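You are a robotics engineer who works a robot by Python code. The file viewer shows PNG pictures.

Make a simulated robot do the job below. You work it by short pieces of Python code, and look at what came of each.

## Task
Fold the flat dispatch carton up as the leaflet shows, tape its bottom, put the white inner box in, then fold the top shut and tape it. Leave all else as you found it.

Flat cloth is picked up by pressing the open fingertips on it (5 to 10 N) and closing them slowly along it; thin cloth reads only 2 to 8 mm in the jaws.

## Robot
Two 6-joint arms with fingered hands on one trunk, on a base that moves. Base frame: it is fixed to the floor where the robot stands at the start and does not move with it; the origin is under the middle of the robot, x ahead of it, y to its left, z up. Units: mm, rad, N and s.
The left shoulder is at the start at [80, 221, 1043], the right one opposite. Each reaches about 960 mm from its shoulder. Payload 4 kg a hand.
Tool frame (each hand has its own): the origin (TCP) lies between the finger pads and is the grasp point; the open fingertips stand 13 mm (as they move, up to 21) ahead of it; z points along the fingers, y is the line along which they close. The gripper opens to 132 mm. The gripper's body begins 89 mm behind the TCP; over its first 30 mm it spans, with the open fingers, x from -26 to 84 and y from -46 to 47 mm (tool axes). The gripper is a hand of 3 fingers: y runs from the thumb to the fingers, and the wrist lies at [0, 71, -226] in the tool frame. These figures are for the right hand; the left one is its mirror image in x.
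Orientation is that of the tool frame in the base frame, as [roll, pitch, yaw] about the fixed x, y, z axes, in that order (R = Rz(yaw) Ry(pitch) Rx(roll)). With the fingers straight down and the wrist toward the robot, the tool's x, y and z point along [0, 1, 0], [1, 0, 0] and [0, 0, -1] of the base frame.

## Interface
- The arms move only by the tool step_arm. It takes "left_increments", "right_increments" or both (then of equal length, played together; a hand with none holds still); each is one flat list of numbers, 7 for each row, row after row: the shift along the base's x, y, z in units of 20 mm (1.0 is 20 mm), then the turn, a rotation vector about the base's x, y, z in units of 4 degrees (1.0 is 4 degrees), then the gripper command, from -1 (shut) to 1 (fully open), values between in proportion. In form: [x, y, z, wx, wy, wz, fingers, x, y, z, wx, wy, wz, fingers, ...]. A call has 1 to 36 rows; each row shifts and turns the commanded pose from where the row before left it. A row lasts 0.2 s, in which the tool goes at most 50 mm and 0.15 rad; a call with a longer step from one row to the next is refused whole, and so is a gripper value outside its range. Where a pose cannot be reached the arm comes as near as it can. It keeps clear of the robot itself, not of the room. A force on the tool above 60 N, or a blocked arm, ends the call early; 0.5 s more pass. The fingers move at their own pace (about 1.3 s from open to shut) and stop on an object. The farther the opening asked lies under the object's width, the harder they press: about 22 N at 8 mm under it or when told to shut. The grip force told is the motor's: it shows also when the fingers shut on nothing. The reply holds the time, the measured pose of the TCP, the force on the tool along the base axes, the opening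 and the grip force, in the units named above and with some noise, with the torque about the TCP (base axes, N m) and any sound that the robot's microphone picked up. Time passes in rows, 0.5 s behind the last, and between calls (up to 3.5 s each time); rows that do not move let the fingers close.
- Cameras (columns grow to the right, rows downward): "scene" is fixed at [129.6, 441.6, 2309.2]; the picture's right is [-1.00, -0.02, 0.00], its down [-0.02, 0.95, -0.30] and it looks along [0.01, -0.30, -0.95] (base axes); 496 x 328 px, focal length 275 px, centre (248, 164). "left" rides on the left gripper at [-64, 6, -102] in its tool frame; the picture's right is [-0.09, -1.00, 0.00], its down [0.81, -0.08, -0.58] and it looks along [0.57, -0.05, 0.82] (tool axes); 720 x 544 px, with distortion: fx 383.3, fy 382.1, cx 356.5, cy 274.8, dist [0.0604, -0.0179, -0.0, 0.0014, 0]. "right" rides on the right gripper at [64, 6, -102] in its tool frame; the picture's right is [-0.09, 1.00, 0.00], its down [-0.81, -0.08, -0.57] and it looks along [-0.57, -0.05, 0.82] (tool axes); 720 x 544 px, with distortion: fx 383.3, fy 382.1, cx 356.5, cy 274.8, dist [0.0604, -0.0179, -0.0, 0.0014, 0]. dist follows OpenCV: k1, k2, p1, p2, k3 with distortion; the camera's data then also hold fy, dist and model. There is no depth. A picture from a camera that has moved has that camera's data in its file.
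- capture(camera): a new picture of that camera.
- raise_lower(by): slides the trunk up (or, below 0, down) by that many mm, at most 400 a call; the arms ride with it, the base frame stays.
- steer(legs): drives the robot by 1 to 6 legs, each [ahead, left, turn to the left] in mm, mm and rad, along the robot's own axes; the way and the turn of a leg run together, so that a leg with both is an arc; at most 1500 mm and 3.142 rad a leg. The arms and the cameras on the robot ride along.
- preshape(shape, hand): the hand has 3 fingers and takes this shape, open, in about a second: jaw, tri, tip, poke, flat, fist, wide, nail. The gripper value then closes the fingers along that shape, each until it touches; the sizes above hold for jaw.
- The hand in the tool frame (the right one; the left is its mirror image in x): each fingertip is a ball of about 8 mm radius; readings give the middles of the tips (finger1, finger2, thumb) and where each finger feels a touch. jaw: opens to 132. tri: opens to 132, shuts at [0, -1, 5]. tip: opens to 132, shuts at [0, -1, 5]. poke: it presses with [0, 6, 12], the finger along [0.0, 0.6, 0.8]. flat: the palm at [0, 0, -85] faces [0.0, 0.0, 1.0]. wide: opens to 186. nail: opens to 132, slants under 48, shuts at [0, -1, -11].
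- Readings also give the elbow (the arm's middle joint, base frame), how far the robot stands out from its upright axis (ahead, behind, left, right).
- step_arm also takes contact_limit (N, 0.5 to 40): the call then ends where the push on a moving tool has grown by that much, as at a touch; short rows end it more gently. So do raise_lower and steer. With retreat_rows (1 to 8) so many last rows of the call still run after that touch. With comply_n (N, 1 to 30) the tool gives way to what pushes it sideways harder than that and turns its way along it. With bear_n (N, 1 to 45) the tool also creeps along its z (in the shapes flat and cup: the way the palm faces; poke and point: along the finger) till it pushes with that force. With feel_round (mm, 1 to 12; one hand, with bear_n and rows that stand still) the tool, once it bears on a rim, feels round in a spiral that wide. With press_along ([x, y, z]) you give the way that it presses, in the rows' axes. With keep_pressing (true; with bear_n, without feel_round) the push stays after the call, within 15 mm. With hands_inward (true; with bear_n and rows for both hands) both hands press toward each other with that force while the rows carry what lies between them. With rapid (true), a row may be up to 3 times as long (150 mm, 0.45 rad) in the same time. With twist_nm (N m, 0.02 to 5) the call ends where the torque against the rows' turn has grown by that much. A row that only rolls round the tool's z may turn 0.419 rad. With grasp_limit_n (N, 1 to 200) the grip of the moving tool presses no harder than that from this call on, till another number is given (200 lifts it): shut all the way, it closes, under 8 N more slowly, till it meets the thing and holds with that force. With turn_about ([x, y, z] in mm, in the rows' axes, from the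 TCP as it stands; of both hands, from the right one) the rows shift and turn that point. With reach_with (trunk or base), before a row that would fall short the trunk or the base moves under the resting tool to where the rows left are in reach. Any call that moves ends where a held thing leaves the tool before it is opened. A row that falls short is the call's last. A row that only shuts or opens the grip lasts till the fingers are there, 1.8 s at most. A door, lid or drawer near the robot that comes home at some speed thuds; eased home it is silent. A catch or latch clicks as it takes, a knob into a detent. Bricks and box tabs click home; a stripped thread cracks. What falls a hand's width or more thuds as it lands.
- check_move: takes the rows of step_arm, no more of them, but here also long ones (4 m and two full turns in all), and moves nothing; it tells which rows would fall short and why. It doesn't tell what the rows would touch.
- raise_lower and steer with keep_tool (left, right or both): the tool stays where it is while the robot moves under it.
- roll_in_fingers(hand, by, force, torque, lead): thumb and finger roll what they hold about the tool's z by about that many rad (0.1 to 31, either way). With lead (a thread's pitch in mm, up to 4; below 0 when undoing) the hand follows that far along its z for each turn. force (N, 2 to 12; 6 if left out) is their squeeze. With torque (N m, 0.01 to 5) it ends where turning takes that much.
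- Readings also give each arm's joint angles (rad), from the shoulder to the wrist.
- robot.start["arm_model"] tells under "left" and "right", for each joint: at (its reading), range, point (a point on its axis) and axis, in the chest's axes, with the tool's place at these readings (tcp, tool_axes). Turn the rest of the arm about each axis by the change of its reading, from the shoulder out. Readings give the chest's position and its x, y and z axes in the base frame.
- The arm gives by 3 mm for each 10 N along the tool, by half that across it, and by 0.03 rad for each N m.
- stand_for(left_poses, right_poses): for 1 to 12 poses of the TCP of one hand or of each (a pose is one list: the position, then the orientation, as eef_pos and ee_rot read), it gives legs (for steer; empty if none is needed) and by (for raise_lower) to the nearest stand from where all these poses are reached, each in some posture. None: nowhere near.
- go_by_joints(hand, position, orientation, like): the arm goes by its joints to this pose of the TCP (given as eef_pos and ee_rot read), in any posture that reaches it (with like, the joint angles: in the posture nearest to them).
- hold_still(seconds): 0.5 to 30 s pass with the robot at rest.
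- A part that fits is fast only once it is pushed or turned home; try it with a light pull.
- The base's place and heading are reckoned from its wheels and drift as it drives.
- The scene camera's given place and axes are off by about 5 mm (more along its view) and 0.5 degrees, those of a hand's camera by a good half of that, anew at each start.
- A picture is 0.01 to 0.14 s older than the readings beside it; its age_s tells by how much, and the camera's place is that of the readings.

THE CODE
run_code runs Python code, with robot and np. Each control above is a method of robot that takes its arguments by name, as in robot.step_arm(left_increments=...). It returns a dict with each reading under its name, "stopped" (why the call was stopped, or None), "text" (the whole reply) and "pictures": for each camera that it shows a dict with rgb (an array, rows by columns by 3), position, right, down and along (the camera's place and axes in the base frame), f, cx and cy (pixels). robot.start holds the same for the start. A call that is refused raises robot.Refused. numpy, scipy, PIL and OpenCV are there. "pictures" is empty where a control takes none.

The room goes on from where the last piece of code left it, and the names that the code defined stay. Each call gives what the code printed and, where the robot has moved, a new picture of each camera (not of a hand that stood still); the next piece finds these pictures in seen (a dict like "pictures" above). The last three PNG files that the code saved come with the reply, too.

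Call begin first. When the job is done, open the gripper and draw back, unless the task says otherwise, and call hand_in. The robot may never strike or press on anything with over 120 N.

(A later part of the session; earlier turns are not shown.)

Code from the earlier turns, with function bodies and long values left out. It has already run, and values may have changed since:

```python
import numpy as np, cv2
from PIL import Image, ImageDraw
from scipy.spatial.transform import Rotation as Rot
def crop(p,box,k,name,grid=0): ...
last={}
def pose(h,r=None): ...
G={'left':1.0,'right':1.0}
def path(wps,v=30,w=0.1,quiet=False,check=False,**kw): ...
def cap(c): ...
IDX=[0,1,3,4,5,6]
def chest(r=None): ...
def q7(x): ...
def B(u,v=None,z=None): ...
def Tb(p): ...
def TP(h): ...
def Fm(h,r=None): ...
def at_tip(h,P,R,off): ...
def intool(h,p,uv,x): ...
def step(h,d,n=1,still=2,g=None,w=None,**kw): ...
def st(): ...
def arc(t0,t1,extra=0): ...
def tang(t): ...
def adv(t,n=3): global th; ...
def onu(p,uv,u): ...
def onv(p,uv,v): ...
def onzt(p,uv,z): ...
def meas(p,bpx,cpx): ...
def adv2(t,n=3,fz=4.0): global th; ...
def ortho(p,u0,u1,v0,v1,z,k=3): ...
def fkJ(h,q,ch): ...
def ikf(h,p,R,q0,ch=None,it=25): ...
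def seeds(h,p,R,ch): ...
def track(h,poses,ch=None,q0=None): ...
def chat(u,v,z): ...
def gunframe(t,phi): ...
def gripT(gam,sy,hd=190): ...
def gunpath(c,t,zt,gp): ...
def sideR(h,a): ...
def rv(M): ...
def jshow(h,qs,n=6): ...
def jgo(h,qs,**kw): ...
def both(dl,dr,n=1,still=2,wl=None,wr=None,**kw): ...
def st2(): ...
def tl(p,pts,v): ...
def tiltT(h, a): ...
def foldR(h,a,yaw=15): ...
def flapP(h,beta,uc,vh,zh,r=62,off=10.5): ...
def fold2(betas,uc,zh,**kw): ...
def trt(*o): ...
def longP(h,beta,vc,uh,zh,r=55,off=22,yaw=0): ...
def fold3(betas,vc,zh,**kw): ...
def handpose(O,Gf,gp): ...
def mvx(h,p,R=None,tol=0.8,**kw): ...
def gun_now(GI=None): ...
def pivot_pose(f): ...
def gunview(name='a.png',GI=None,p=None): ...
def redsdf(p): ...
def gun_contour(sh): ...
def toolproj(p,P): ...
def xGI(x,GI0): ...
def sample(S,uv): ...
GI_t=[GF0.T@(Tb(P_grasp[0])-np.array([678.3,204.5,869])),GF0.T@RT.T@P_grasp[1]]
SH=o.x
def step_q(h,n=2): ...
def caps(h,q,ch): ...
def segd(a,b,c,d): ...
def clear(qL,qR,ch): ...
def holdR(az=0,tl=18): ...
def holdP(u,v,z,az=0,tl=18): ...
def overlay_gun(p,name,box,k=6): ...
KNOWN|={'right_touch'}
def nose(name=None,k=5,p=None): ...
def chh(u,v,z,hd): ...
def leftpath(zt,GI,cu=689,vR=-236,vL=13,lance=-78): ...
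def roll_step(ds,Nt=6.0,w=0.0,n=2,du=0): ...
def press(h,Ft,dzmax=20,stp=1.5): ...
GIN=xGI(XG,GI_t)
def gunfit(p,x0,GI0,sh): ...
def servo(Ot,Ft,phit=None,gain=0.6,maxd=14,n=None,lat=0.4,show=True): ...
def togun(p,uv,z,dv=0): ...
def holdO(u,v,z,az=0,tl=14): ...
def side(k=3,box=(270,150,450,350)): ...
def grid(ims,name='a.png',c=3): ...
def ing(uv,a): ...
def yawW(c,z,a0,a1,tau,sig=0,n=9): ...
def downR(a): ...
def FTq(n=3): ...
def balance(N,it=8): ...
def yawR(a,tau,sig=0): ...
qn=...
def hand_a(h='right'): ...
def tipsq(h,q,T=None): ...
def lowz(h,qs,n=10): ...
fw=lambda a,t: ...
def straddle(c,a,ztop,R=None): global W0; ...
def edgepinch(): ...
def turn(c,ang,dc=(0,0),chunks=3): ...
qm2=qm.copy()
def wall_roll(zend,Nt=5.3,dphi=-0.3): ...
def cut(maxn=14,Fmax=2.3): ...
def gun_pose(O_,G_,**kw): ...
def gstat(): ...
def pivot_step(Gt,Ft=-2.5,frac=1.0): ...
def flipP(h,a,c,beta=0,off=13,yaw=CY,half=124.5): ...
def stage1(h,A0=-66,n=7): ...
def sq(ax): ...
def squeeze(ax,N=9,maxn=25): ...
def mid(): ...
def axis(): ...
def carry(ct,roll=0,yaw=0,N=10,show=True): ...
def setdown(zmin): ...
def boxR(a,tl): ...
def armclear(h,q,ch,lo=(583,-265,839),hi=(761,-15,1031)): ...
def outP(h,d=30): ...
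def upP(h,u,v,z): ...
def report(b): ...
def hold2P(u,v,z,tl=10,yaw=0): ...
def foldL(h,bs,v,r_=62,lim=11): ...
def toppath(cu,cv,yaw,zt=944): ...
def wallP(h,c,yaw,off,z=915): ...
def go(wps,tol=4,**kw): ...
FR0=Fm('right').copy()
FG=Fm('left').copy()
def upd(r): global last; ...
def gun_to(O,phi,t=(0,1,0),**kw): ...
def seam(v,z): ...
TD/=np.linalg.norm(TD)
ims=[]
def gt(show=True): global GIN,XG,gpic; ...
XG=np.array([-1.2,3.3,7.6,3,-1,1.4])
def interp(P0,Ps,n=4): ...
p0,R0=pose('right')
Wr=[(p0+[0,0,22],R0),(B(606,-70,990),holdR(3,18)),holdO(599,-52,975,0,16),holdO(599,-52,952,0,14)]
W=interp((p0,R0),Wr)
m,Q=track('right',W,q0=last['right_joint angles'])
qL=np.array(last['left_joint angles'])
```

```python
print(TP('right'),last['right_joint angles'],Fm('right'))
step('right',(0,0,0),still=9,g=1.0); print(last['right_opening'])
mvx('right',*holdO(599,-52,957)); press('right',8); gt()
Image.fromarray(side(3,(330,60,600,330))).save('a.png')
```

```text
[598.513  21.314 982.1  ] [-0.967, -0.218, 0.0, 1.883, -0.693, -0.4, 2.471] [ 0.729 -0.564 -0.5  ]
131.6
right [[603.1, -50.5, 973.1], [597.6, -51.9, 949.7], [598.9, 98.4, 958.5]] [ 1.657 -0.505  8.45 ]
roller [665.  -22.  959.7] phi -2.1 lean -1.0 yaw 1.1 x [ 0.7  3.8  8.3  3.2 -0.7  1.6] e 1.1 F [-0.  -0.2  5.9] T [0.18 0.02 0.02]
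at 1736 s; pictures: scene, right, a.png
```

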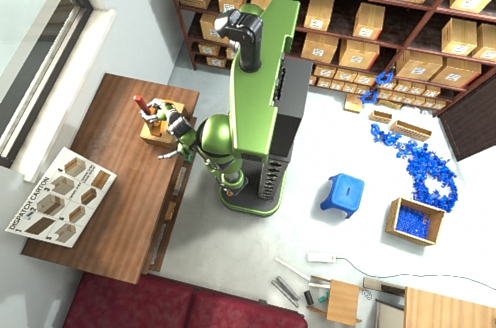

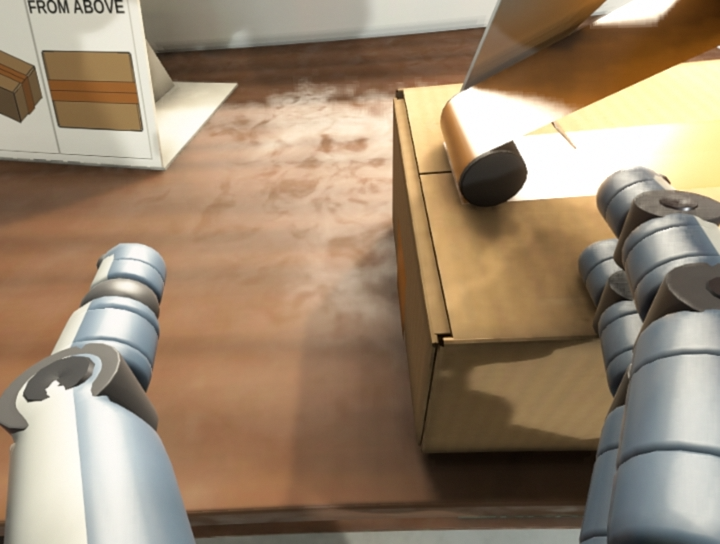

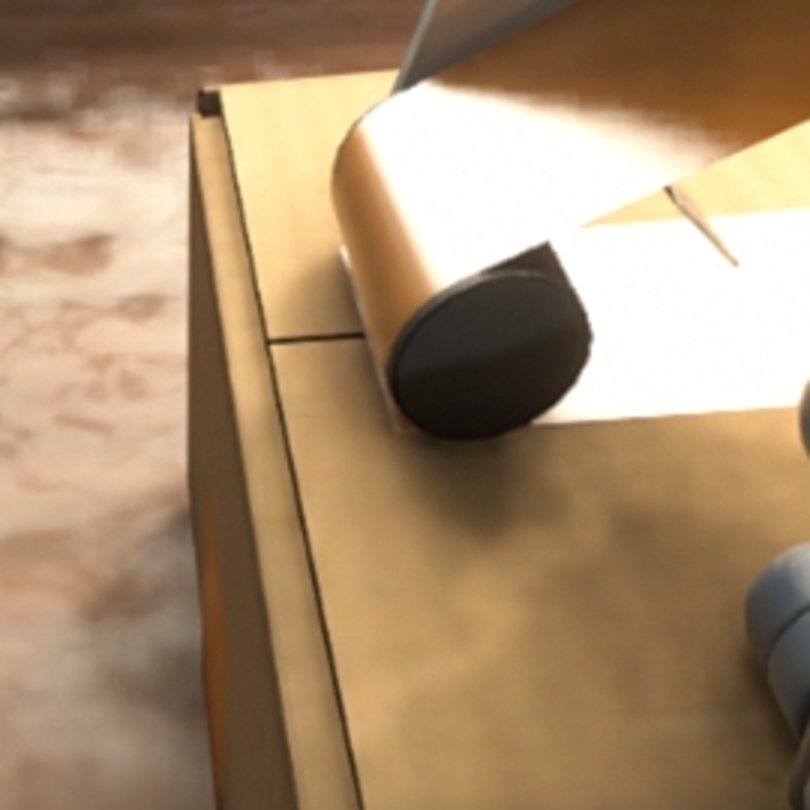

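```python
O,Gf,phi=roll_step(12,6.5)
step('left',(0,0,1.5),still=3); O,Gf,phi=gt()
Ot=seam(O[1],958.5); print(Ot)
ims=[]
def sv(*a,**k):
    out=servo(*a,**k)
    if last['stopped'] or 'out of reach' in last['text'] or np.linalg.norm(Fm('left')-FG)>9: raise RuntimeError('unexpected '+str(Fm('left')-FG))
    return out
for ph in (8,18,28,38,48,58,68,77):
    O,Gf,phi=sv(Ot,(0,0,2.2 if ph<60 else 1.8),ph)
    if ph in (28,77): ims.append(side(2,(330,60,600,330)))
print(last['left_joint angles'],Fm('right')); grid(ims,c=2)
```

```text
!! heard: rip
roller [666.  -10.7 959.5] phi -2.0 lean -0.9 yaw 1.6 x [ 1.3  3.8  8.2  3.3 -0.5  1.5] e 1.3 F [-0.5 -0.8  5.6] T [0.17 0.01 0.02]
roller [668.2 -11.4 958.3] phi -1.6 lean -1.3 yaw 1.4 x [ 0.9  4.3  7.9  4.5 -0.3  1.9] e 1.0 F [-0.2 -0.6  3.6] T [ 0.18 -0.01 -0.02]
[662.909 -11.41  958.5  ]
roller [663.6 -13.7 960.2] phi 8.9 lean 1.3 yaw -2.5 x [-0.9  2.7  7.2  3.3 -1.1  1.1] e 0.3 F [-0.   0.   0.2] T [0.12 0.03 0.02]
roller [664.2 -13.2 959.4] phi 18.5 lean -0.4 yaw -0.5 x [-1.2  3.1  6.6  3.3 -1.1  1.3] e 0.3 F [0.2 0.2 4.5] T [ 0.12 -0.01  0.  ]
roller [662.2 -15.1 957.7] phi 28.7 lean 0.4 yaw -0.7 x [-1.3  3.2  6.1  3.4 -1.3  1.2] e 0.4 F [ 0.1 -0.2  2.5] T [ 0.04 -0.02  0.02]
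roller [661.8  -8.8 958.2] phi 37.5 lean 0.7 yaw -0.7 x [-1.3  3.   6.5  3.1 -1.2  1.5] e 0.3 F [ 0.2 -0.1  1.5] T [ 0.14 -0.01 -0.03]
roller [662.8 -13.1 957. ] phi 48.4 lean 0.5 yaw -0.7 x [-1.6  2.3  6.1  3.9 -1.4  0.8] e 0.3 F [0.3 0.2 1.6] T [ 0.08  0.01 -0.02]
roller [660.6 -11.8 958.1] phi 58.0 lean 1.2 yaw -1.3 x [-1.7  2.2  5.7  4.2 -1.5  0.6] e 0.4 F [-0.2 -0.2  1.5] T [0.07 0.   0.03]
roller [663.8 -12.2 955.3] phi 68.4 lean 0.2 yaw -0.2 x [-1.7  2.   5.6  4.4 -1.4  0.4] e 0.5 F [-0.4  0.1  1.5] T [ 0.05  0.01 -0.03]
roller [661.   -8.6 955.3] phi 76.7 lean 0.8 yaw -0.8 x [-1.7  1.6  5.6  4.1 -1.4  0.3] e 0.4 F [ 0.1 -0.5  1.7] T [0.02 0.01 0.  ]
[0.417, -0.302, 0.0, 1.749, 2.372, -1.103, 0.869] [ 0.577 -1.259  9.31 ]
at 1755 s; pictures: scene, left, a.png
```

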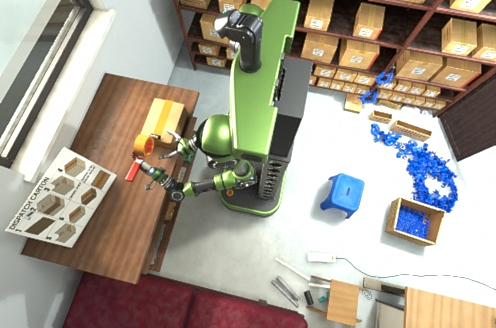

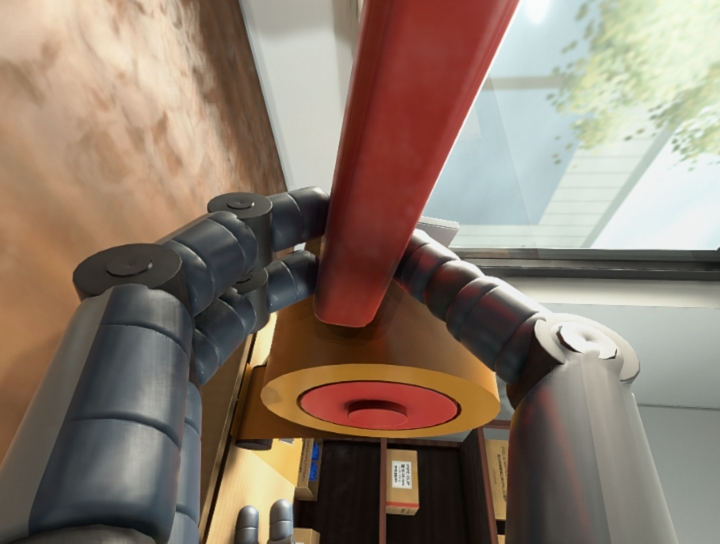

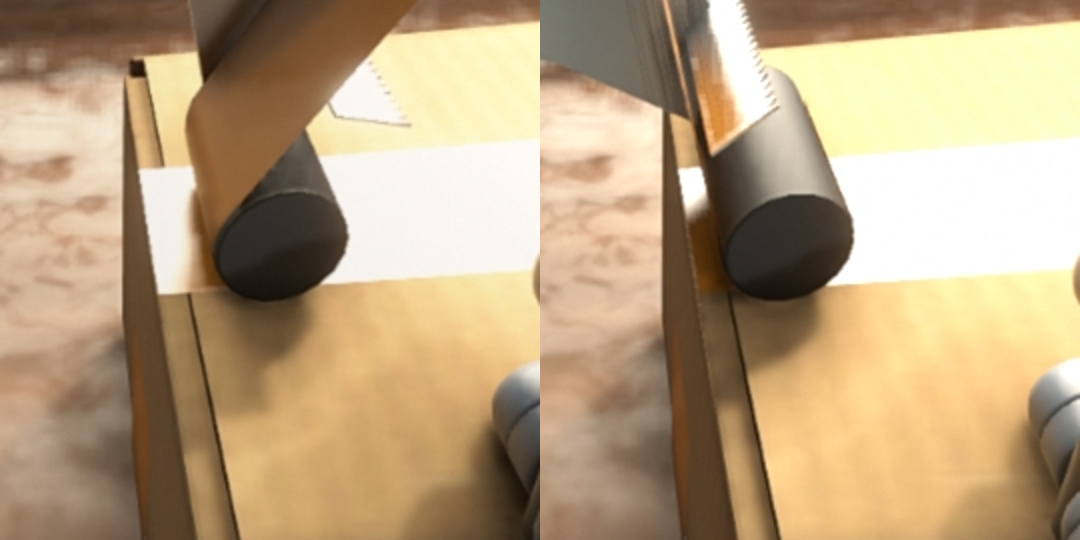

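```python
ims=[]
O,Gf,phi=sv(seam(-7,957),(0,0,1.8),85)
for vv,ph in ((2,88),(10,92)):
    O,Gf,phi=sv(seam(vv,957),(0,0,1.2),ph)
ims.append(side(2,(300,100,570,370)))
O,Gf,phi=sv(seam(20,943),(0,0,0),94)
O,Gf,phi=sv(seam(24,933),(0,0,0),96); ims.append(side(2,(300,100,570,370)))
O,Gf,phi=sv(seam(23,929),(0,0,0),98)
def wall_press():
    for k in range(10):
        F=Fm('left')-FG
        if F@TD>4.8: break
        step('left',-TD*(1.5 if F@TD<1.5 else 0.7),still=3); print((Fm('left')-FG).round(1),end=' ')
    print()
wall_press(); gt(); ims.append(side(2,(300,100,570,370)))
p_,R_=pose('left'); print(last['left_joint angles'],Fm('right'),'TCP',Tb(p_).round(0),'flange',Tb(p_+R_@[0,26,-172]).round(0),'wrist',Tb(p_+R_@[0,71,-226]).round(0)); grid(ims,c=3)
```

```text
roller [662.2  -9.5 953.8] phi 85.2 lean 0.8 yaw -0.8 x [-1.4  1.2  5.5  4.  -1.2  0.2] e 0.5 F [ 0.1 -0.3  1.5] T [ 0.04 -0.01 -0.05]
roller [660.6   4.4 954.8] phi 87.5 lean 0.2 yaw -0.2 x [-1.3  1.7  6.1  3.4 -1.3  0.4] e 0.5 F [-0.3  0.2  1.5] T [ 0.06  0.03 -0.02]
roller [664.   12.5 949.1] phi 90.1 lean -0.3 yaw 0.3 x [-0.8  2.2  7.8  3.  -1.1  1. ] e 0.5 F [0.1 0.2 0.4] T [0.24 0.01 0.01]
roller [665.5  18.7 941.5] phi 93.3 lean 0.3 yaw -0.3 x [-0.9  2.7  8.5  3.  -1.1  1.1] e 0.4 F [ 0.  -0.1  0.1] T [0.28 0.02 0.01]
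roller [671.7  25.6 930.2] phi 95.1 lean -2.8 yaw 2.6 x [ 0.9  6.1  9.3  1.8 -0.2  3.2] e 0.9 F [-0.  -0.2  0. ] T [0.31 0.03 0.03]
roller [667.4  23.3 929.9] phi 98.1 lean 0.5 yaw -0.4 x [ 0.9  5.8  9.3  2.8 -0.7  2.9] e 1.0 F [-0.2  0.1 -0.3] T [0.27 0.02 0.01]
[ 0.2 -0.3 -0. ] [-0.   2.3  0. ]    !! heard: rip
[0.3 4.1 0.3] [0.4 5.8 0.4] 
roller [661.8  20.2 928.4] phi 97.7 lean 2.4 yaw -2.3 x [ 1.   3.6  9.5  2.2 -1.   2.2] e 0.7 F [0.4 5.8 0.4] T [0.28 0.03 0.03]
[0.464, -0.066, 0.0, 1.089, 2.719, -1.466, 0.918] [ 0.512 -2.028  9.32 ] TCP [666. 209. 937.] flange [510. 268. 889.] wrist [461. 275. 838.]
at 1767 s; pictures: scene, left, a.png
```

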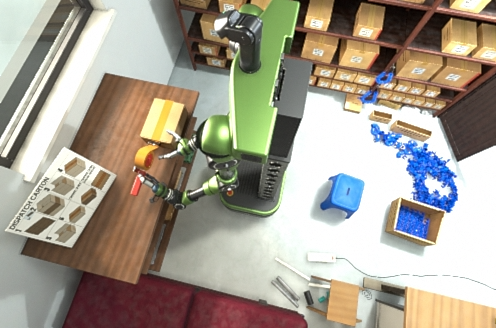

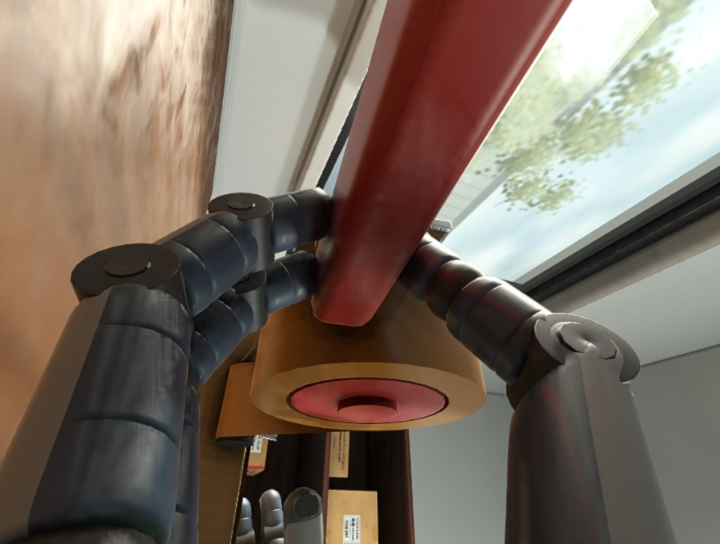

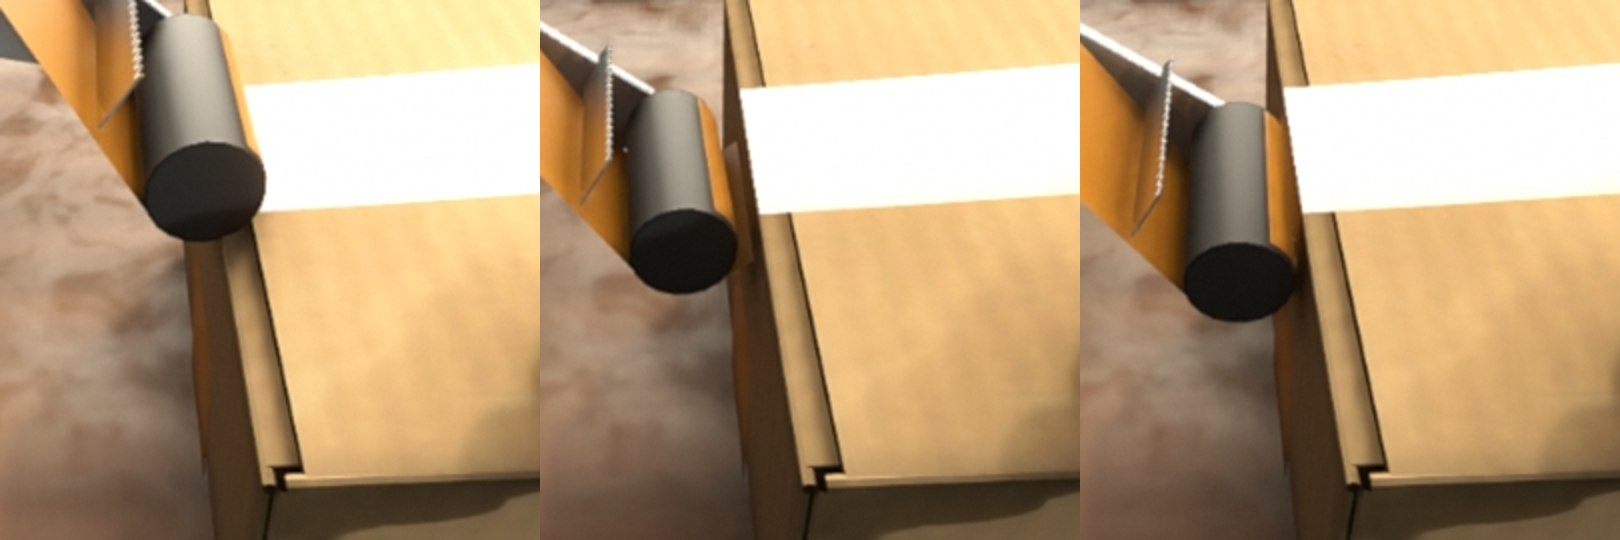

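```python
def wall_roll(zend,Nt=5.3,dphi=-0.3):
    for k in range(14):
        O,Gf=gun_now()
        if O[2]<zend+1.5: break
        F=Fm('left')-FG
        if F[2]>2.0 or abs(F[0])>2.5: print('side contact?',F); break
        N=F@TD; dv=float(np.clip((N-Nt)*0.3,-1.2,1.2))
        wv=np.cross([0,0,1.],TD)*dphi; Rn=Rot.from_rotvec(wv,degrees=True).as_matrix()
        d=TD*dv+[0,0,-min(5,O[2]-zend)]+Rn@(TP('left')-O)-(TP('left')-O)
        step('left',d,n=2,still=3,w=wv); gt()
    print(last['left_joint angles'],Fm('right'),TP('left'))
wall_roll(894); grid([side(3,(300,120,540,400))],c=1)
```

```text
roller [660.1  20.9 926.3] phi 98.3 lean 3.0 yaw -2.9 x [ 0.8  2.9  9.   1.9 -1.2  1.6] e 0.3 F [-0.4  5.   0.1] T [ 0.23 -0.02  0.05]
   !! heard: rip
roller [663.7  20.2 920.1] phi 97.7 lean 2.2 yaw -2.1 x [ 0.8  4.   9.3  2.4 -1.   1.9] e 0.5 F [0.  4.7 0.5] T [ 0.25 -0.    0.02]
roller [663.   20.6 915.9] phi 97.6 lean 2.3 yaw -2.2 x [ 0.6  3.8  9.   2.3 -1.1  1.7] e 0.5 F [0.  4.7 0.6] T [ 0.22 -0.02  0.05]
roller [663.8  19.5 912.6] phi 97.5 lean 2.4 yaw -2.3 x [ 0.6  3.6  9.1  2.7 -1.1  1.6] e 0.6 F [0.2 5.8 0.4] T [0.22 0.01 0.02]
roller [665.3  20.  905.4] phi 96.9 lean 2.2 yaw -2.1 x [ 0.2  3.9  9.1  2.7 -0.8  1.9] e 0.6 F [0.3 4.2 0.3] T [ 0.27 -0.02  0.05]
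roller [664.7  19.3 904.7] phi 97.6 lean 2.7 yaw -2.5 x [ 0.1  3.4  8.6  2.3 -0.9  1.5] e 0.3 F [-0.   5.7  0.5] T [0.19 0.01 0.03]
   !! heard: rip
roller [664.3  19.1 895.6] phi 96.4 lean 1.6 yaw -1.4 x [ 0.2  4.5  9.2  1.6 -0.5  2.2] e 0.6 F [0.1 4.3 0.5] T [ 0.25 -0.01  0.08]
roller [666.5  19.1 892.8] phi 95.9 lean 1.0 yaw -0.9 x [-0.   4.9  9.2  2.1 -0.4  2.6] e 0.8 F [0.  3.9 0.4] T [ 0.28 -0.03  0.05]
[0.471, -0.003, 0.0, 0.92, 2.688, -1.569, 0.853] [ 0.281 -3.281  9.99 ] [666.713 207.308 908.1  ]
at 1777 s; pictures: scene, left, a.png
```

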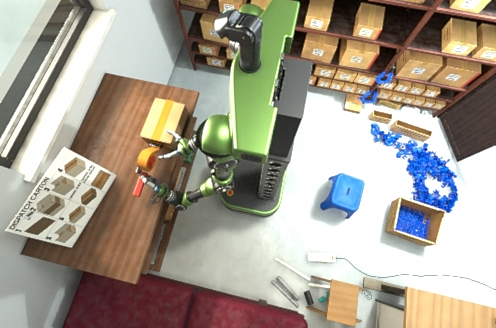

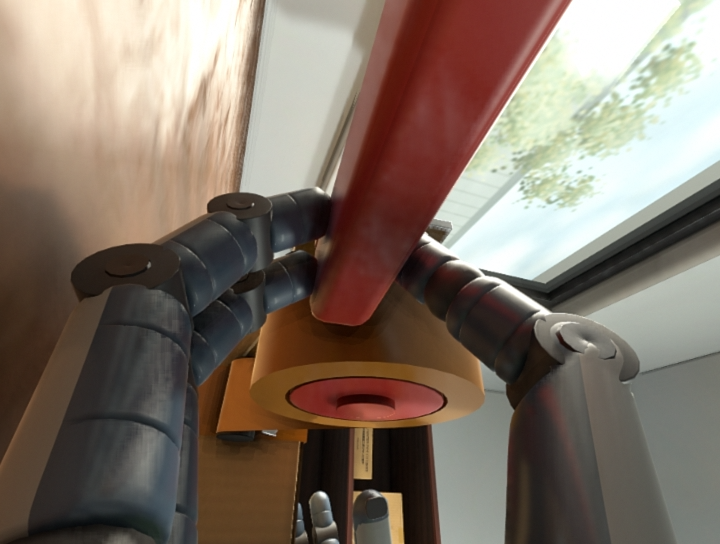

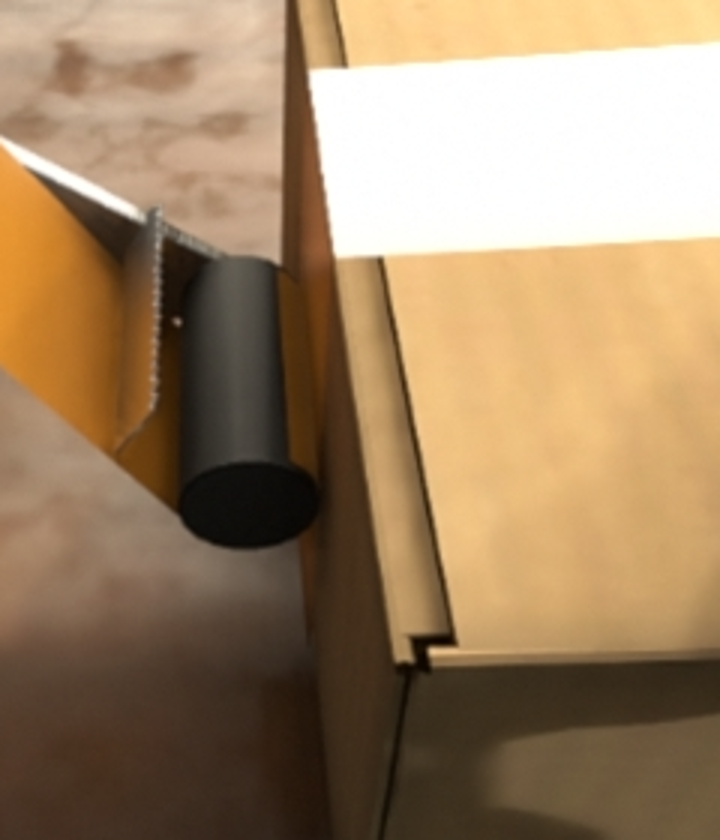

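```python
step('left',TD*3+[0,0,3],n=2,still=3); O,Gf,phi=gt()
Ot=seam(26,901.5); ims=[]
for ph in (88,79,70,60,52,46,41):
    O,Gf,phi=sv(Ot,(0,0,0),ph)
O,Gf,phi=sv(Ot+[0,1,0],(0,0,0),40)
ims=[side(2,(230,60,510,380))]
ok=cut(Fmax=2.7); gt(); ims.append(side(2,(230,60,510,380))); grid(ims,c=2)
```

```text
roller [660.5  20.8 894.4] phi 95.6 lean 3.0 yaw -2.9 x [-0.2  3.2  9.5  1.8 -0.3  2.2] e 0.6 F [-0.3 -0.2 -0.2] T [0.24 0.02 0.  ]
roller [666.1  25.2 901.4] phi 88.0 lean -0.6 yaw 0.6 x [-0.3  4.   9.5  1.7  0.2  2.9] e 0.8 F [ 0.2 -0.1  0.3] T [ 0.32  0.05 -0.01]
roller [664.4  28.2 903. ] phi 78.7 lean 0.7 yaw -1.2 x [-2.8  3.7  9.6  1.6  0.5  2.3] e 0.5 F [-0.3 -0.5  0.2] T [0.33 0.04 0.04]
roller [664.3  23.5 903.4] phi 70.2 lean 0.5 yaw -0.7 x [-2.6  3.8  9.8  2.4  0.2  1.9] e 0.4 F [ 0.5 -0.4 -0.3] T [ 0.32  0.03 -0.03]
roller [663.1  26.1 898.6] phi 59.5 lean 0.6 yaw -0.4 x [-2.4  3.4 10.   3.2 -0.3  1.2] e 0.5 F [-0.  -0.2  0.1] T [ 0.29  0.01 -0.02]
roller [663.6  24.3 902.9] phi 52.2 lean 0.0 yaw 0.6 x [-1.5  4.1  9.9  3.1 -0.2  2. ] e 0.4 F [-0.2 -0.1 -0.4] T [0.31 0.04 0.02]
roller [664.1  26.5 900.7] phi 45.9 lean 0.4 yaw -0.4 x [-1.2  3.9  9.9  3.8 -0.4  1.8] e 0.4 F [-0.1 -0.1  0.4] T [ 0.29  0.03 -0.03]
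roller [664.   24.9 904.2] phi 41.3 lean 0.1 yaw -0.5 x [-1.2  4.1  9.8  2.7  0.1  2.4] e 0.5 F [ 0.1 -0.2  0. ] T [0.26 0.01 0.01]
roller [664.2  27.2 900.6] phi 39.7 lean 0.3 yaw -0.3 x [-1.1  4.   9.8  2.5  0.1  2.3] e 0.5 F [ 0.3 -0.2 -0.3] T [ 0.25 -0.    0.03]
[-0.3 -0.   0. ] [-0.2 -0.  -0.1] [-0.  -0.  -0.1] [-0.1 -0.2  0.2] [-0.2 -0.  -0.2] [-0.   0.2 -0.2] [0.3 1.  0.5] [0.1 1.1 0.7] [0.1 1.6 0.8]    !! heard: snap
[0.4 2.4 1.2] CUT
roller [662.   21.4 896.7] phi 36.6 lean 0.0 yaw 0.8 x [ 0.2  4.5 12.5  1.5  0.3  3.6] e 0.9 F [0.4 2.4 1.2] T [ 0.46  0.03 -0.03]
at 1800 s; pictures: scene, left, a.png
```

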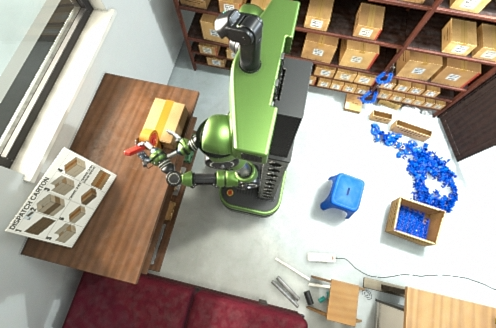

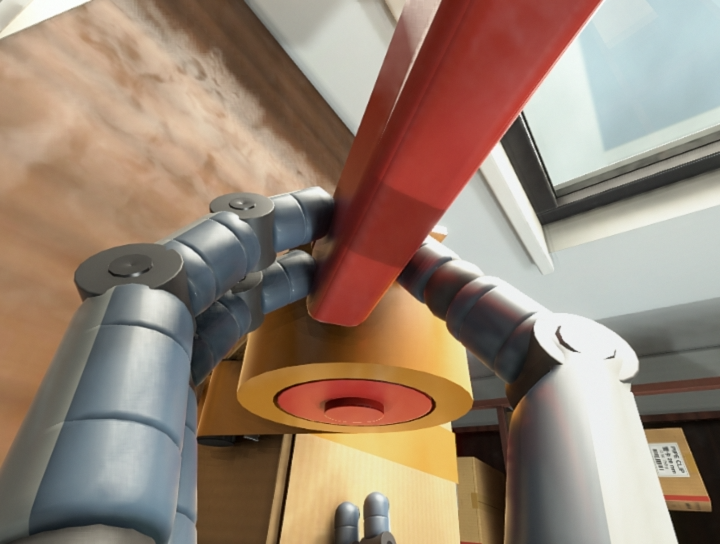

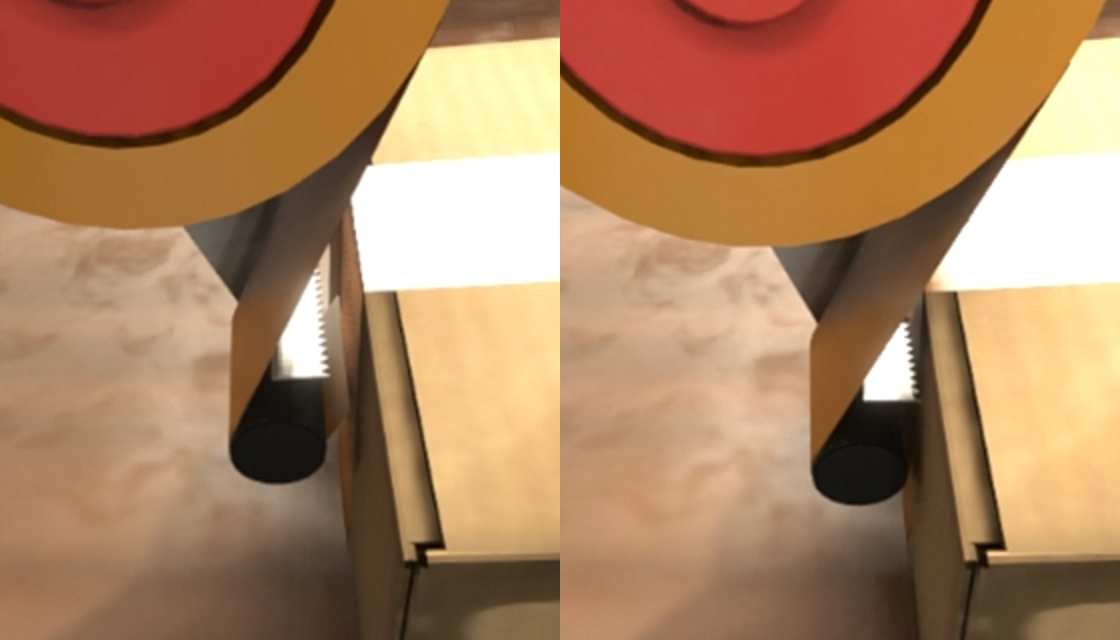

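```python
step('left',TD*15,n=3,still=2); step('left',TD*45+[5,0,8],n=4,still=3); gt()
crop(cap('right'),(200,40,600,440),2,'a.png')
gun_to([668,215,925],25); gt()
step('right',(0,0,28),n=3)
for cz in (1540,1584):
  ch=chat(134,-76,cz); q=np.array([-.3,.1,0,1.57,0,-.9,-2.7])
  for a in (180,135,90,60,45,30,15,0):
    out=[]
    for uu,z in ((662,931),(680,931),(695,931),(662,960),(680,960)):
        qq,e,m=ikf('right',B(uu,-120,z),downR(a),q); out.append('%d/%d:(%.2f %.2f%s)'%(uu,z,qq[3],qq[5],'' if e<1 else ' X'))
        if uu==662 and z==931: qn=qq
    q=qn; print(cz,a,' '.join(out),'j6 %.2f'%q[6])
```

```text
roller [666.9  75.6 907.1] phi 38.5 lean 1.2 yaw 0.1 x [ 0.4  3.4 11.   1.4 -0.2  2.6] e 0.6 F [-0.1 -0.  -0.3] T [ 0.24  0.01 -0.02]
roller [668.3 214.3 923.8] phi 25.1 lean 0.7 yaw 0.0 x [ 0.6  2.7 11.2  2.8 -1.5  0.9] e 0.4 F [-0.3  0.3 -0.3] T [0.17 0.05 0.01]
1540 180 662/931:(1.83 -1.32) 680/931:(1.78 -1.31) 695/931:(1.73 -1.29) 662/960:(1.89 -1.40) 680/960:(1.83 -1.39) j6 -2.73
1540 135 662/931:(1.69 -1.68) 680/931:(1.63 -1.66) 695/931:(1.58 -1.64) 662/960:(1.75 -1.74) 680/960:(1.69 -1.72) j6 -2.01
1540 90 662/931:(1.49 -2.12) 680/931:(1.42 -2.09) 695/931:(1.36 -2.06) 662/960:(1.54 -2.17) 680/960:(1.48 -2.15) j6 -1.38
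1540 60 662/931:(1.37 -2.36) 680/931:(1.29 -2.33) 695/931:(1.22 -2.30) 662/960:(1.43 -2.42) 680/960:(1.36 -2.39) j6 -0.87
1540 45 662/931:(1.33 -2.44) 680/931:(1.25 -2.41) 695/931:(1.18 -2.38) 662/960:(1.39 -2.52) 680/960:(1.31 -2.48) j6 -0.56
1540 30 662/931:(1.31 -2.49) 680/931:(1.22 -2.46) 695/931:(1.15 -2.43) 662/960:(1.37 -2.57) 680/960:(1.29 -2.53) j6 -0.21
1540 15 662/931:(1.31 -2.50) 680/931:(1.22 -2.46) 695/931:(1.15 -2.43) 662/960:(1.37 -2.57) 680/960:(1.29 -2.54) j6 0.16
1540 0 662/931:(1.32 -2.45) 680/931:(1.24 -2.43) 695/931:(1.16 -2.40) 662/960:(1.39 -2.53) 680/960:(1.31 -2.50) j6 0.51
1584 180 662/931:(1.83 -1.32) 680/931:(1.78 -1.31) 695/931:(1.73 -1.29) 662/960:(1.89 -1.40) 680/960:(1.83 -1.39) j6 -2.73
1584 135 662/931:(1.69 -1.68) 680/931:(1.63 -1.66) 695/931:(1.58 -1.64) 662/960:(1.75 -1.74) 680/960:(1.69 -1.72) j6 -2.01
1584 90 662/931:(1.49 -2.12) 680/931:(1.42 -2.09) 695/931:(1.36 -2.06) 662/960:(1.54 -2.17) 680/960:(1.48 -2.15) j6 -1.38
1584 60 662/931:(1.37 -2.36) 680/931:(1.29 -2.33) 695/931:(1.22 -2.30) 662/960:(1.43 -2.42) 680/960:(1.36 -2.39) j6 -0.87
1584 45 662/931:(1.33 -2.44) 680/931:(1.25 -2.41) 695/931:(1.18 -2.38) 662/960:(1.39 -2.52) 680/960:(1.31 -2.48) j6 -0.56
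1584 30 662/931:(1.31 -2.49) 680/931:(1.22 -2.46) 695/931:(1.15 -2.43) 662/960:(1.37 -2.57) 680/960:(1.29 -2.53) j6 -0.21
1584 15 662/931:(1.31 -2.50) 680/931:(1.22 -2.46) 695/931:(1.15 -2.43) 662/960:(1.37 -2.57) 680/960:(1.29 -2.54) j6 0.16
1584 0 662/931:(1.32 -2.45) 680/931:(1.24 -2.43) 695/931:(1.16 -2.40) 662/960:(1.39 -2.53) 680/960:(1.31 -2.50) j6 0.51
at 1807 s; pictures: scene, right, left, a.png
```

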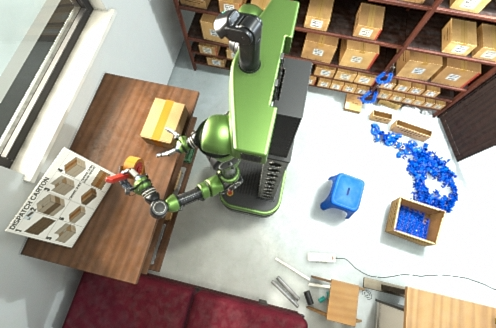

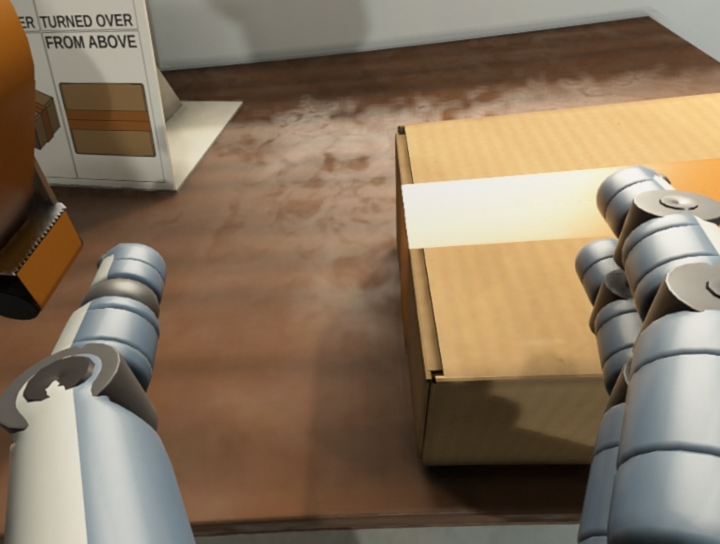

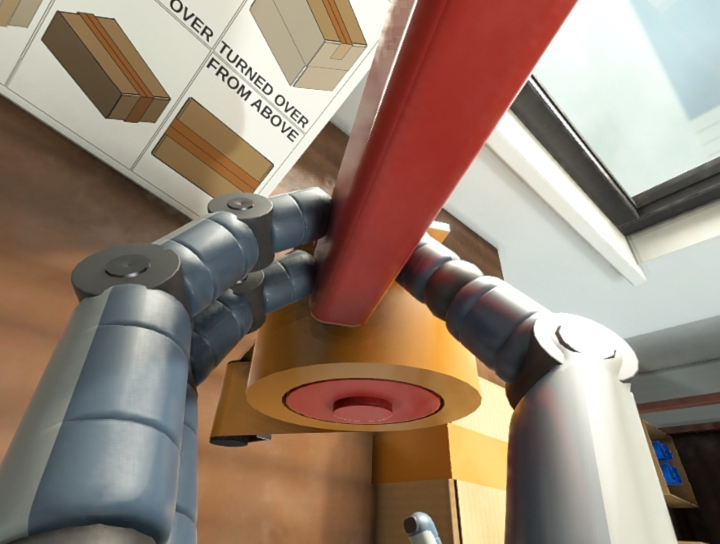

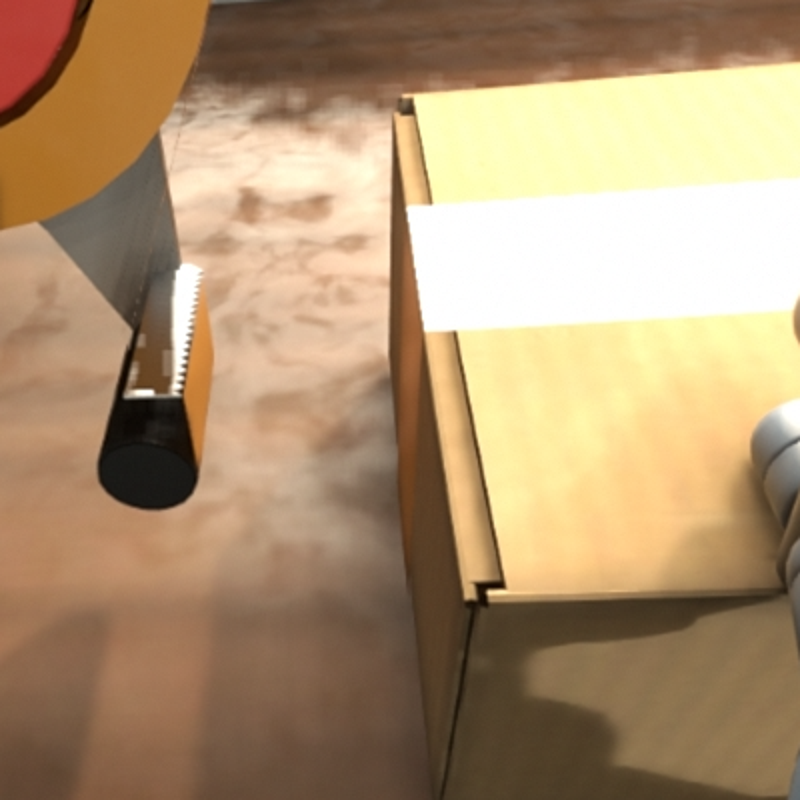

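```python
for cz in (1560,1584):
  ch=chat(134,-76,cz); q=np.array([-.3,.1,0,1.57,0,-.9,-2.7])
  for a in (180,135,90,60,45,30,15,0):
    out=[]
    for uu,z in ((662,931),(675,931),(688,931),(662,960),(680,960)):
        qq,e,m=ikf('right',B(uu,-120,z),downR(a),q,ch,40); out.append('%d/%d:(%.2f %.2f%s)'%(uu,z,qq[3],qq[5],'' if e<1 else ' X'))
        if uu==662 and z==931: qn=qq
    q=qn; print(cz,a,' '.join(out),'j6 %.2f'%q[6])
```

```text
1560 180 662/931:(1.47 -0.96) 675/931:(1.43 -0.95) 688/931:(1.39 -0.93) 662/960:(1.56 -1.04) 680/960:(1.51 -1.02) j6 -2.60
1560 135 662/931:(1.32 -1.38) 675/931:(1.28 -1.36) 688/931:(1.23 -1.34) 662/960:(1.42 -1.45) 680/960:(1.36 -1.42) j6 -1.76
1560 90 662/931:(1.08 -1.80) 675/931:(1.02 -1.78) 688/931:(0.95 -1.75) 662/960:(1.19 -1.88) 680/960:(1.11 -1.85) j6 -1.11
1560 60 662/931:(0.92 -1.99) 675/931:(0.84 -1.96) 688/931:(0.75 -1.92) 662/960:(1.05 -2.08) 680/960:(0.95 -2.04) j6 -0.65
1560 45 662/931:(0.87 -2.04) 675/931:(0.78 -2.01) 688/931:(0.67 -1.96) 662/960:(1.00 -2.14) 680/960:(0.89 -2.10) j6 -0.40
1560 30 662/931:(0.84 -2.07) 675/931:(0.74 -2.03) 688/931:(0.62 -1.98) 662/960:(0.97 -2.18) 680/960:(0.86 -2.13) j6 -0.15
1560 15 662/931:(0.83 -2.07) 675/931:(0.74 -2.03) 688/931:(0.62 -1.98) 662/960:(0.97 -2.18) 680/960:(0.86 -2.13) j6 0.11
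1560 0 662/931:(0.86 -2.05) 675/931:(0.77 -2.01) 688/931:(0.65 -1.97) 662/960:(0.99 -2.15) 680/960:(0.88 -2.11) j6 0.36
1584 180 662/931:(1.39 -0.89) 675/931:(1.35 -0.88) 688/931:(1.30 -0.86) 662/960:(1.49 -0.97) 680/960:(1.43 -0.95) j6 -2.57
1584 135 662/931:(1.23 -1.32) 675/931:(1.18 -1.30) 688/931:(1.13 -1.28) 662/960:(1.34 -1.39) 680/960:(1.28 -1.36) j6 -1.71
1584 90 662/931:(0.97 -1.74) 675/931:(0.90 -1.71) 688/931:(0.83 -1.68) 662/960:(1.10 -1.82) 680/960:(1.01 -1.78) j6 -1.06
1584 60 662/931:(0.80 -1.90) 675/931:(0.70 -1.86) 688/931:(0.58 -1.81) 662/960:(0.95 -2.01) 680/960:(0.84 -1.96) j6 -0.61
1584 45 662/931:(0.73 -1.95) 675/931:(0.61 -1.90) 688/931:(0.45 -1.82) 662/960:(0.89 -2.06) 680/960:(0.77 -2.01) j6 -0.37
1584 30 662/931:(0.69 -1.97) 675/931:(0.56 -1.91) 688/931:(0.33 -1.80) 662/960:(0.86 -2.09) 680/960:(0.73 -2.03) j6 -0.14
1584 15 662/931:(0.69 -1.97) 675/931:(0.55 -1.91) 688/931:(0.31 -1.79) 662/960:(0.86 -2.09) 680/960:(0.73 -2.04) j6 0.10
1584 0 662/931:(0.72 -1.95) 675/931:(0.60 -1.90) 688/931:(0.41 -1.81) 662/960:(0.89 -2.07) 680/960:(0.76 -2.02) j6 0.34
at 1807 s; pictures: none, as the robot has not moved
```

```python
go({'right':[(B(615,-100,1000),holdR(0,15)),(B(650,-200,1008),holdR(0,18)),(B(690,-330,1025),holdR(5,22))]},v=28,tol=8); print(last['right_joint angles'])
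r=upd(robot.raise_lower(by=1584-last['chest position'][2])); print(r['chest position'])
q1,e,m=ikf('right',B(663,-120,1030),downR(179.5),[-.39,.15,0,1.6,-.3,-1.1,-2.7]); print(q1,e,m)
lowz('right',[qm2,q1],6)
if jgo('right',[qm2,q1]):
    p=cap('right'); ortho(p,540,800,-280,40,943.5,3).save('a.png')
    r=upd(robot.preshape(shape='wide',hand='right')); G['right']=1.0
```

```text
[0.433, -0.213, 0.0, 2.056, 1.192, -1.354, 0.614]
[114.2, -101.9, 1586.2]
[-0.427  0.107  0.     1.682 -0.305 -1.16  -2.666] 0.0016818099130804392 0.33646856200937103
[np.float64(1168.0), np.float64(1175.0), np.float64(1170.0), np.float64(1161.0), np.float64(1154.0), np.float64(1164.0)]
[np.float64(1164.0), np.float64(1135.0), np.float64(1106.0), np.float64(1078.0), np.float64(1052.0), np.float64(1024.0)]
right at [ 664.396 -117.817 1029.   ] [-0.433, 0.101, 0.0, 1.695, -0.314, -1.162, -2.663]
at 1825 s; pictures: scene, right, left, a.png
```

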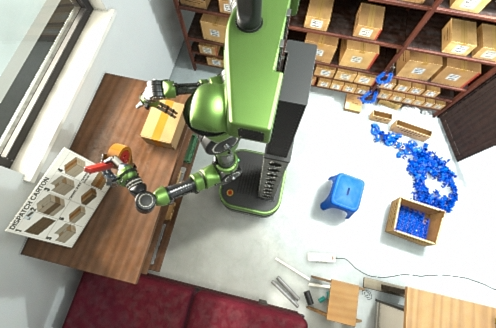

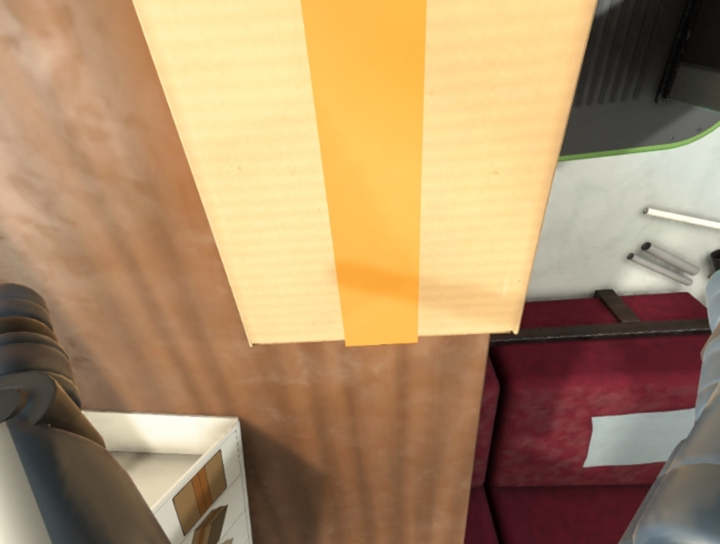

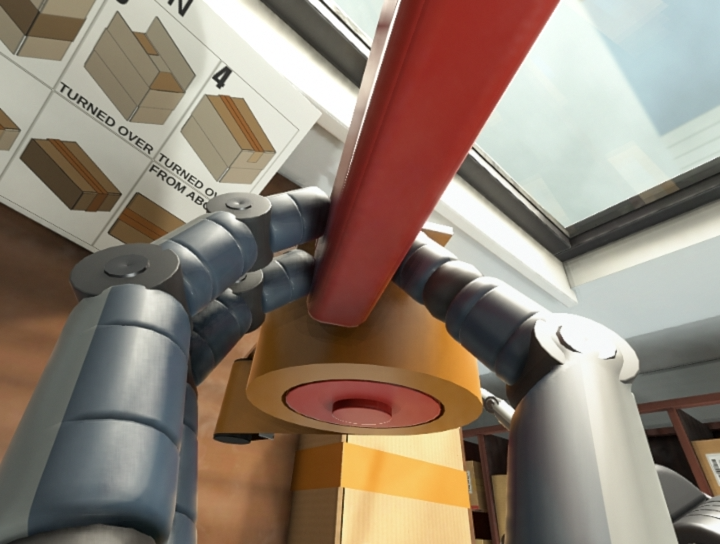

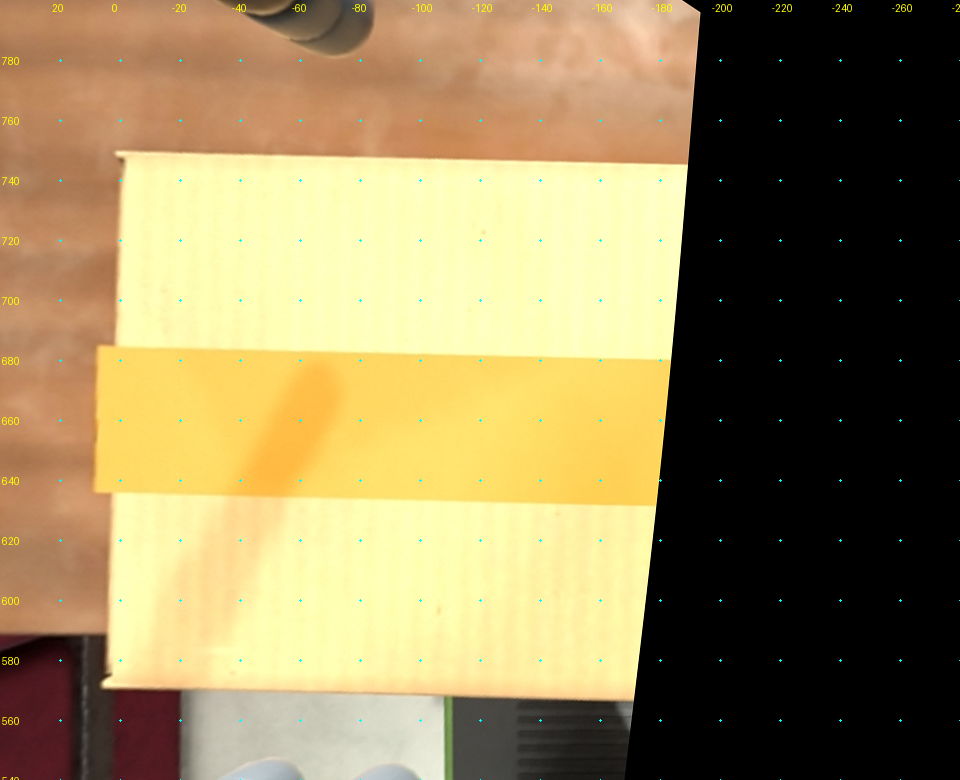

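```python
straddle((661,-118),178.7,943.5)
edgepinch()
Cc=TP('right').copy()
if last['right_opening']>170:
    Cc=turn(Cc,-30,(11,0),2)
```

```text
[ 660.6 -118.2  922.1] [ 0.3  1.1  2.6 -0.   0.1  0.1] [[12.3, 88.9, -20.0], [-12.2, 88.7, -20.5], [-0.2, -87.7, -19.6]]
end [ 660.6 -118.2  922.1] [[12.3, 88.9, -20.0], [-12.2, 88.7, -20.5], [-0.2, -87.7, -19.6]]
pinch [ 659.8 -117.8  930.8] 177.8 [-1.4   1.17  1.87 -0.02 -0.02  0.01] [[12.3, 88.5, -12.4], [-11.9, 88.9, -12.1], [-0.2, -89.3, -11.7]]
164.0 [ 666.4 -117.4  931.6] [ 1.28 -0.42  3.57  0.02 -0.05  0.18] [[11.4, 88.8, -11.3], [-11.6, 89.8, -12.1], [-0.4, -87.3, -11.4]] 177.0 [-0.466, 0.15, 0.0, 1.347, -0.546, -1.018, -2.211]
149.1 [ 673.5 -119.2  930.1] [-1.48  0.34  5.42  0.02 -0.05  0.31] [[11.5, 88.0, -12.1], [-11.5, 89.0, -12.3], [0.1, -89.2, -12.4]] 175.9 [-0.487, 0.206, 0.0, 1.272, -0.651, -1.159, -1.937]
at 1849 s; pictures: scene, right
```

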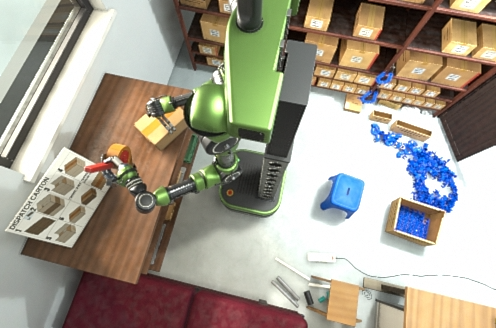

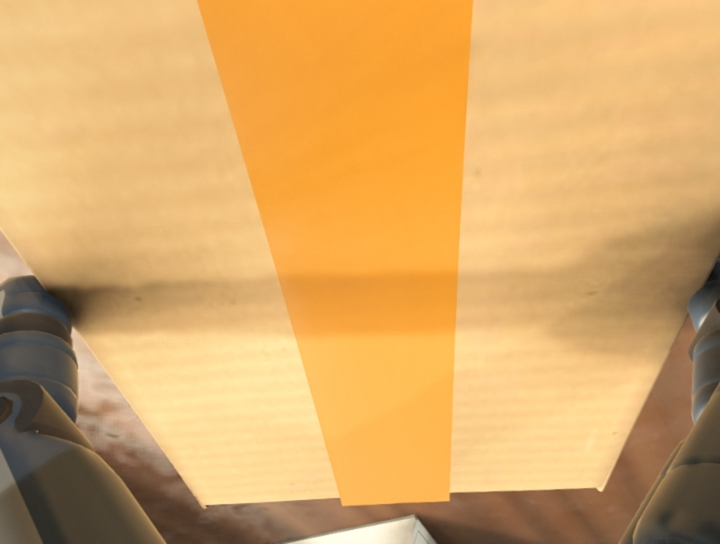

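```python
step('right',(0,0,0.6),still=2)
Cc=TP('right').copy()
Cc=turn(Cc,-74,(673-Cc[0],-118-Cc[1]),3)
if last['right_opening']>170 and 'out of reach' not in last['text']:
    Cc=TP('right').copy(); Cc=turn(Cc,-(hand_a()-1.0),(670-Cc[0],-118-Cc[1]),4)
```

```text
124.6 [ 672.6 -118.   931.3] [-0.16  0.61  3.72  0.   -0.01  0.23] [[10.5, 88.0, -12.7], [-12.1, 89.4, -11.6], [0.6, -88.6, -11.1]] 175.9 [-0.508, 0.291, 0.0, 1.155, -0.71, -1.421, -1.555]
99.7 [ 672.3 -119.9  931.3] [ 1.18  0.79  2.92 -0.11 -0.03  0.27] [[10.7, 88.1, -11.6], [-12.0, 89.3, -11.7], [0.0, -89.5, -10.0]] 175.9 [-0.499, 0.391, 0.0, 1.011, -0.658, -1.651, -1.203]
75.5 [ 671.2 -117.8  931. ] [-0.33  0.68  5.27  0.   -0.01  0.38] [[11.5, 88.9, -12.2], [-11.5, 89.1, -12.1], [0.3, -88.6, -10.7]] 175.9 [-0.473, 0.494, 0.0, 0.845, -0.517, -1.82, -0.841]
56.6 [ 672.  -117.6  931.7] [-0.91  0.3   6.17 -0.02 -0.01  0.31] [[11.3, 88.1, -12.2], [-12.8, 88.0, -12.7], [-0.1, -89.3, -10.9]] 176.1 [-0.438, 0.564, 0.0, 0.726, -0.361, -1.897, -0.55]
38.2 [ 671.4 -117.   931.8] [-0.59  0.22  5.17  0.01 -0.05  0.31] [[11.0, 88.3, -11.7], [-12.6, 88.7, -11.2], [0.6, -88.8, -10.9]] 179.1 [-0.398, 0.606, 0.0, 0.653, -0.176, -1.937, -0.264]
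19.6 [ 670.7 -119.1  931.1] [ 0.34  0.16  4.97 -0.07  0.2   0.32] [[10.7, 87.9, -12.1], [-12.4, 88.6, -12.2], [-0.1, -88.7, -11.1]] 175.4 [-0.358, 0.62, 0.0, 0.627, 0.019, -1.95, 0.026]
0.8 [ 669.8 -118.8  932. ] [-0.12  0.42  2.87  0.02  0.19  0.26] [[11.4, 88.3, -12.0], [-12.2, 90.1, -11.8], [-0.1, -88.4, -11.0]] 175.9 [-0.318, 0.592, 0.0, 0.679, 0.215, -1.941, 0.323]
at 1868 s; pictures: scene, right
```

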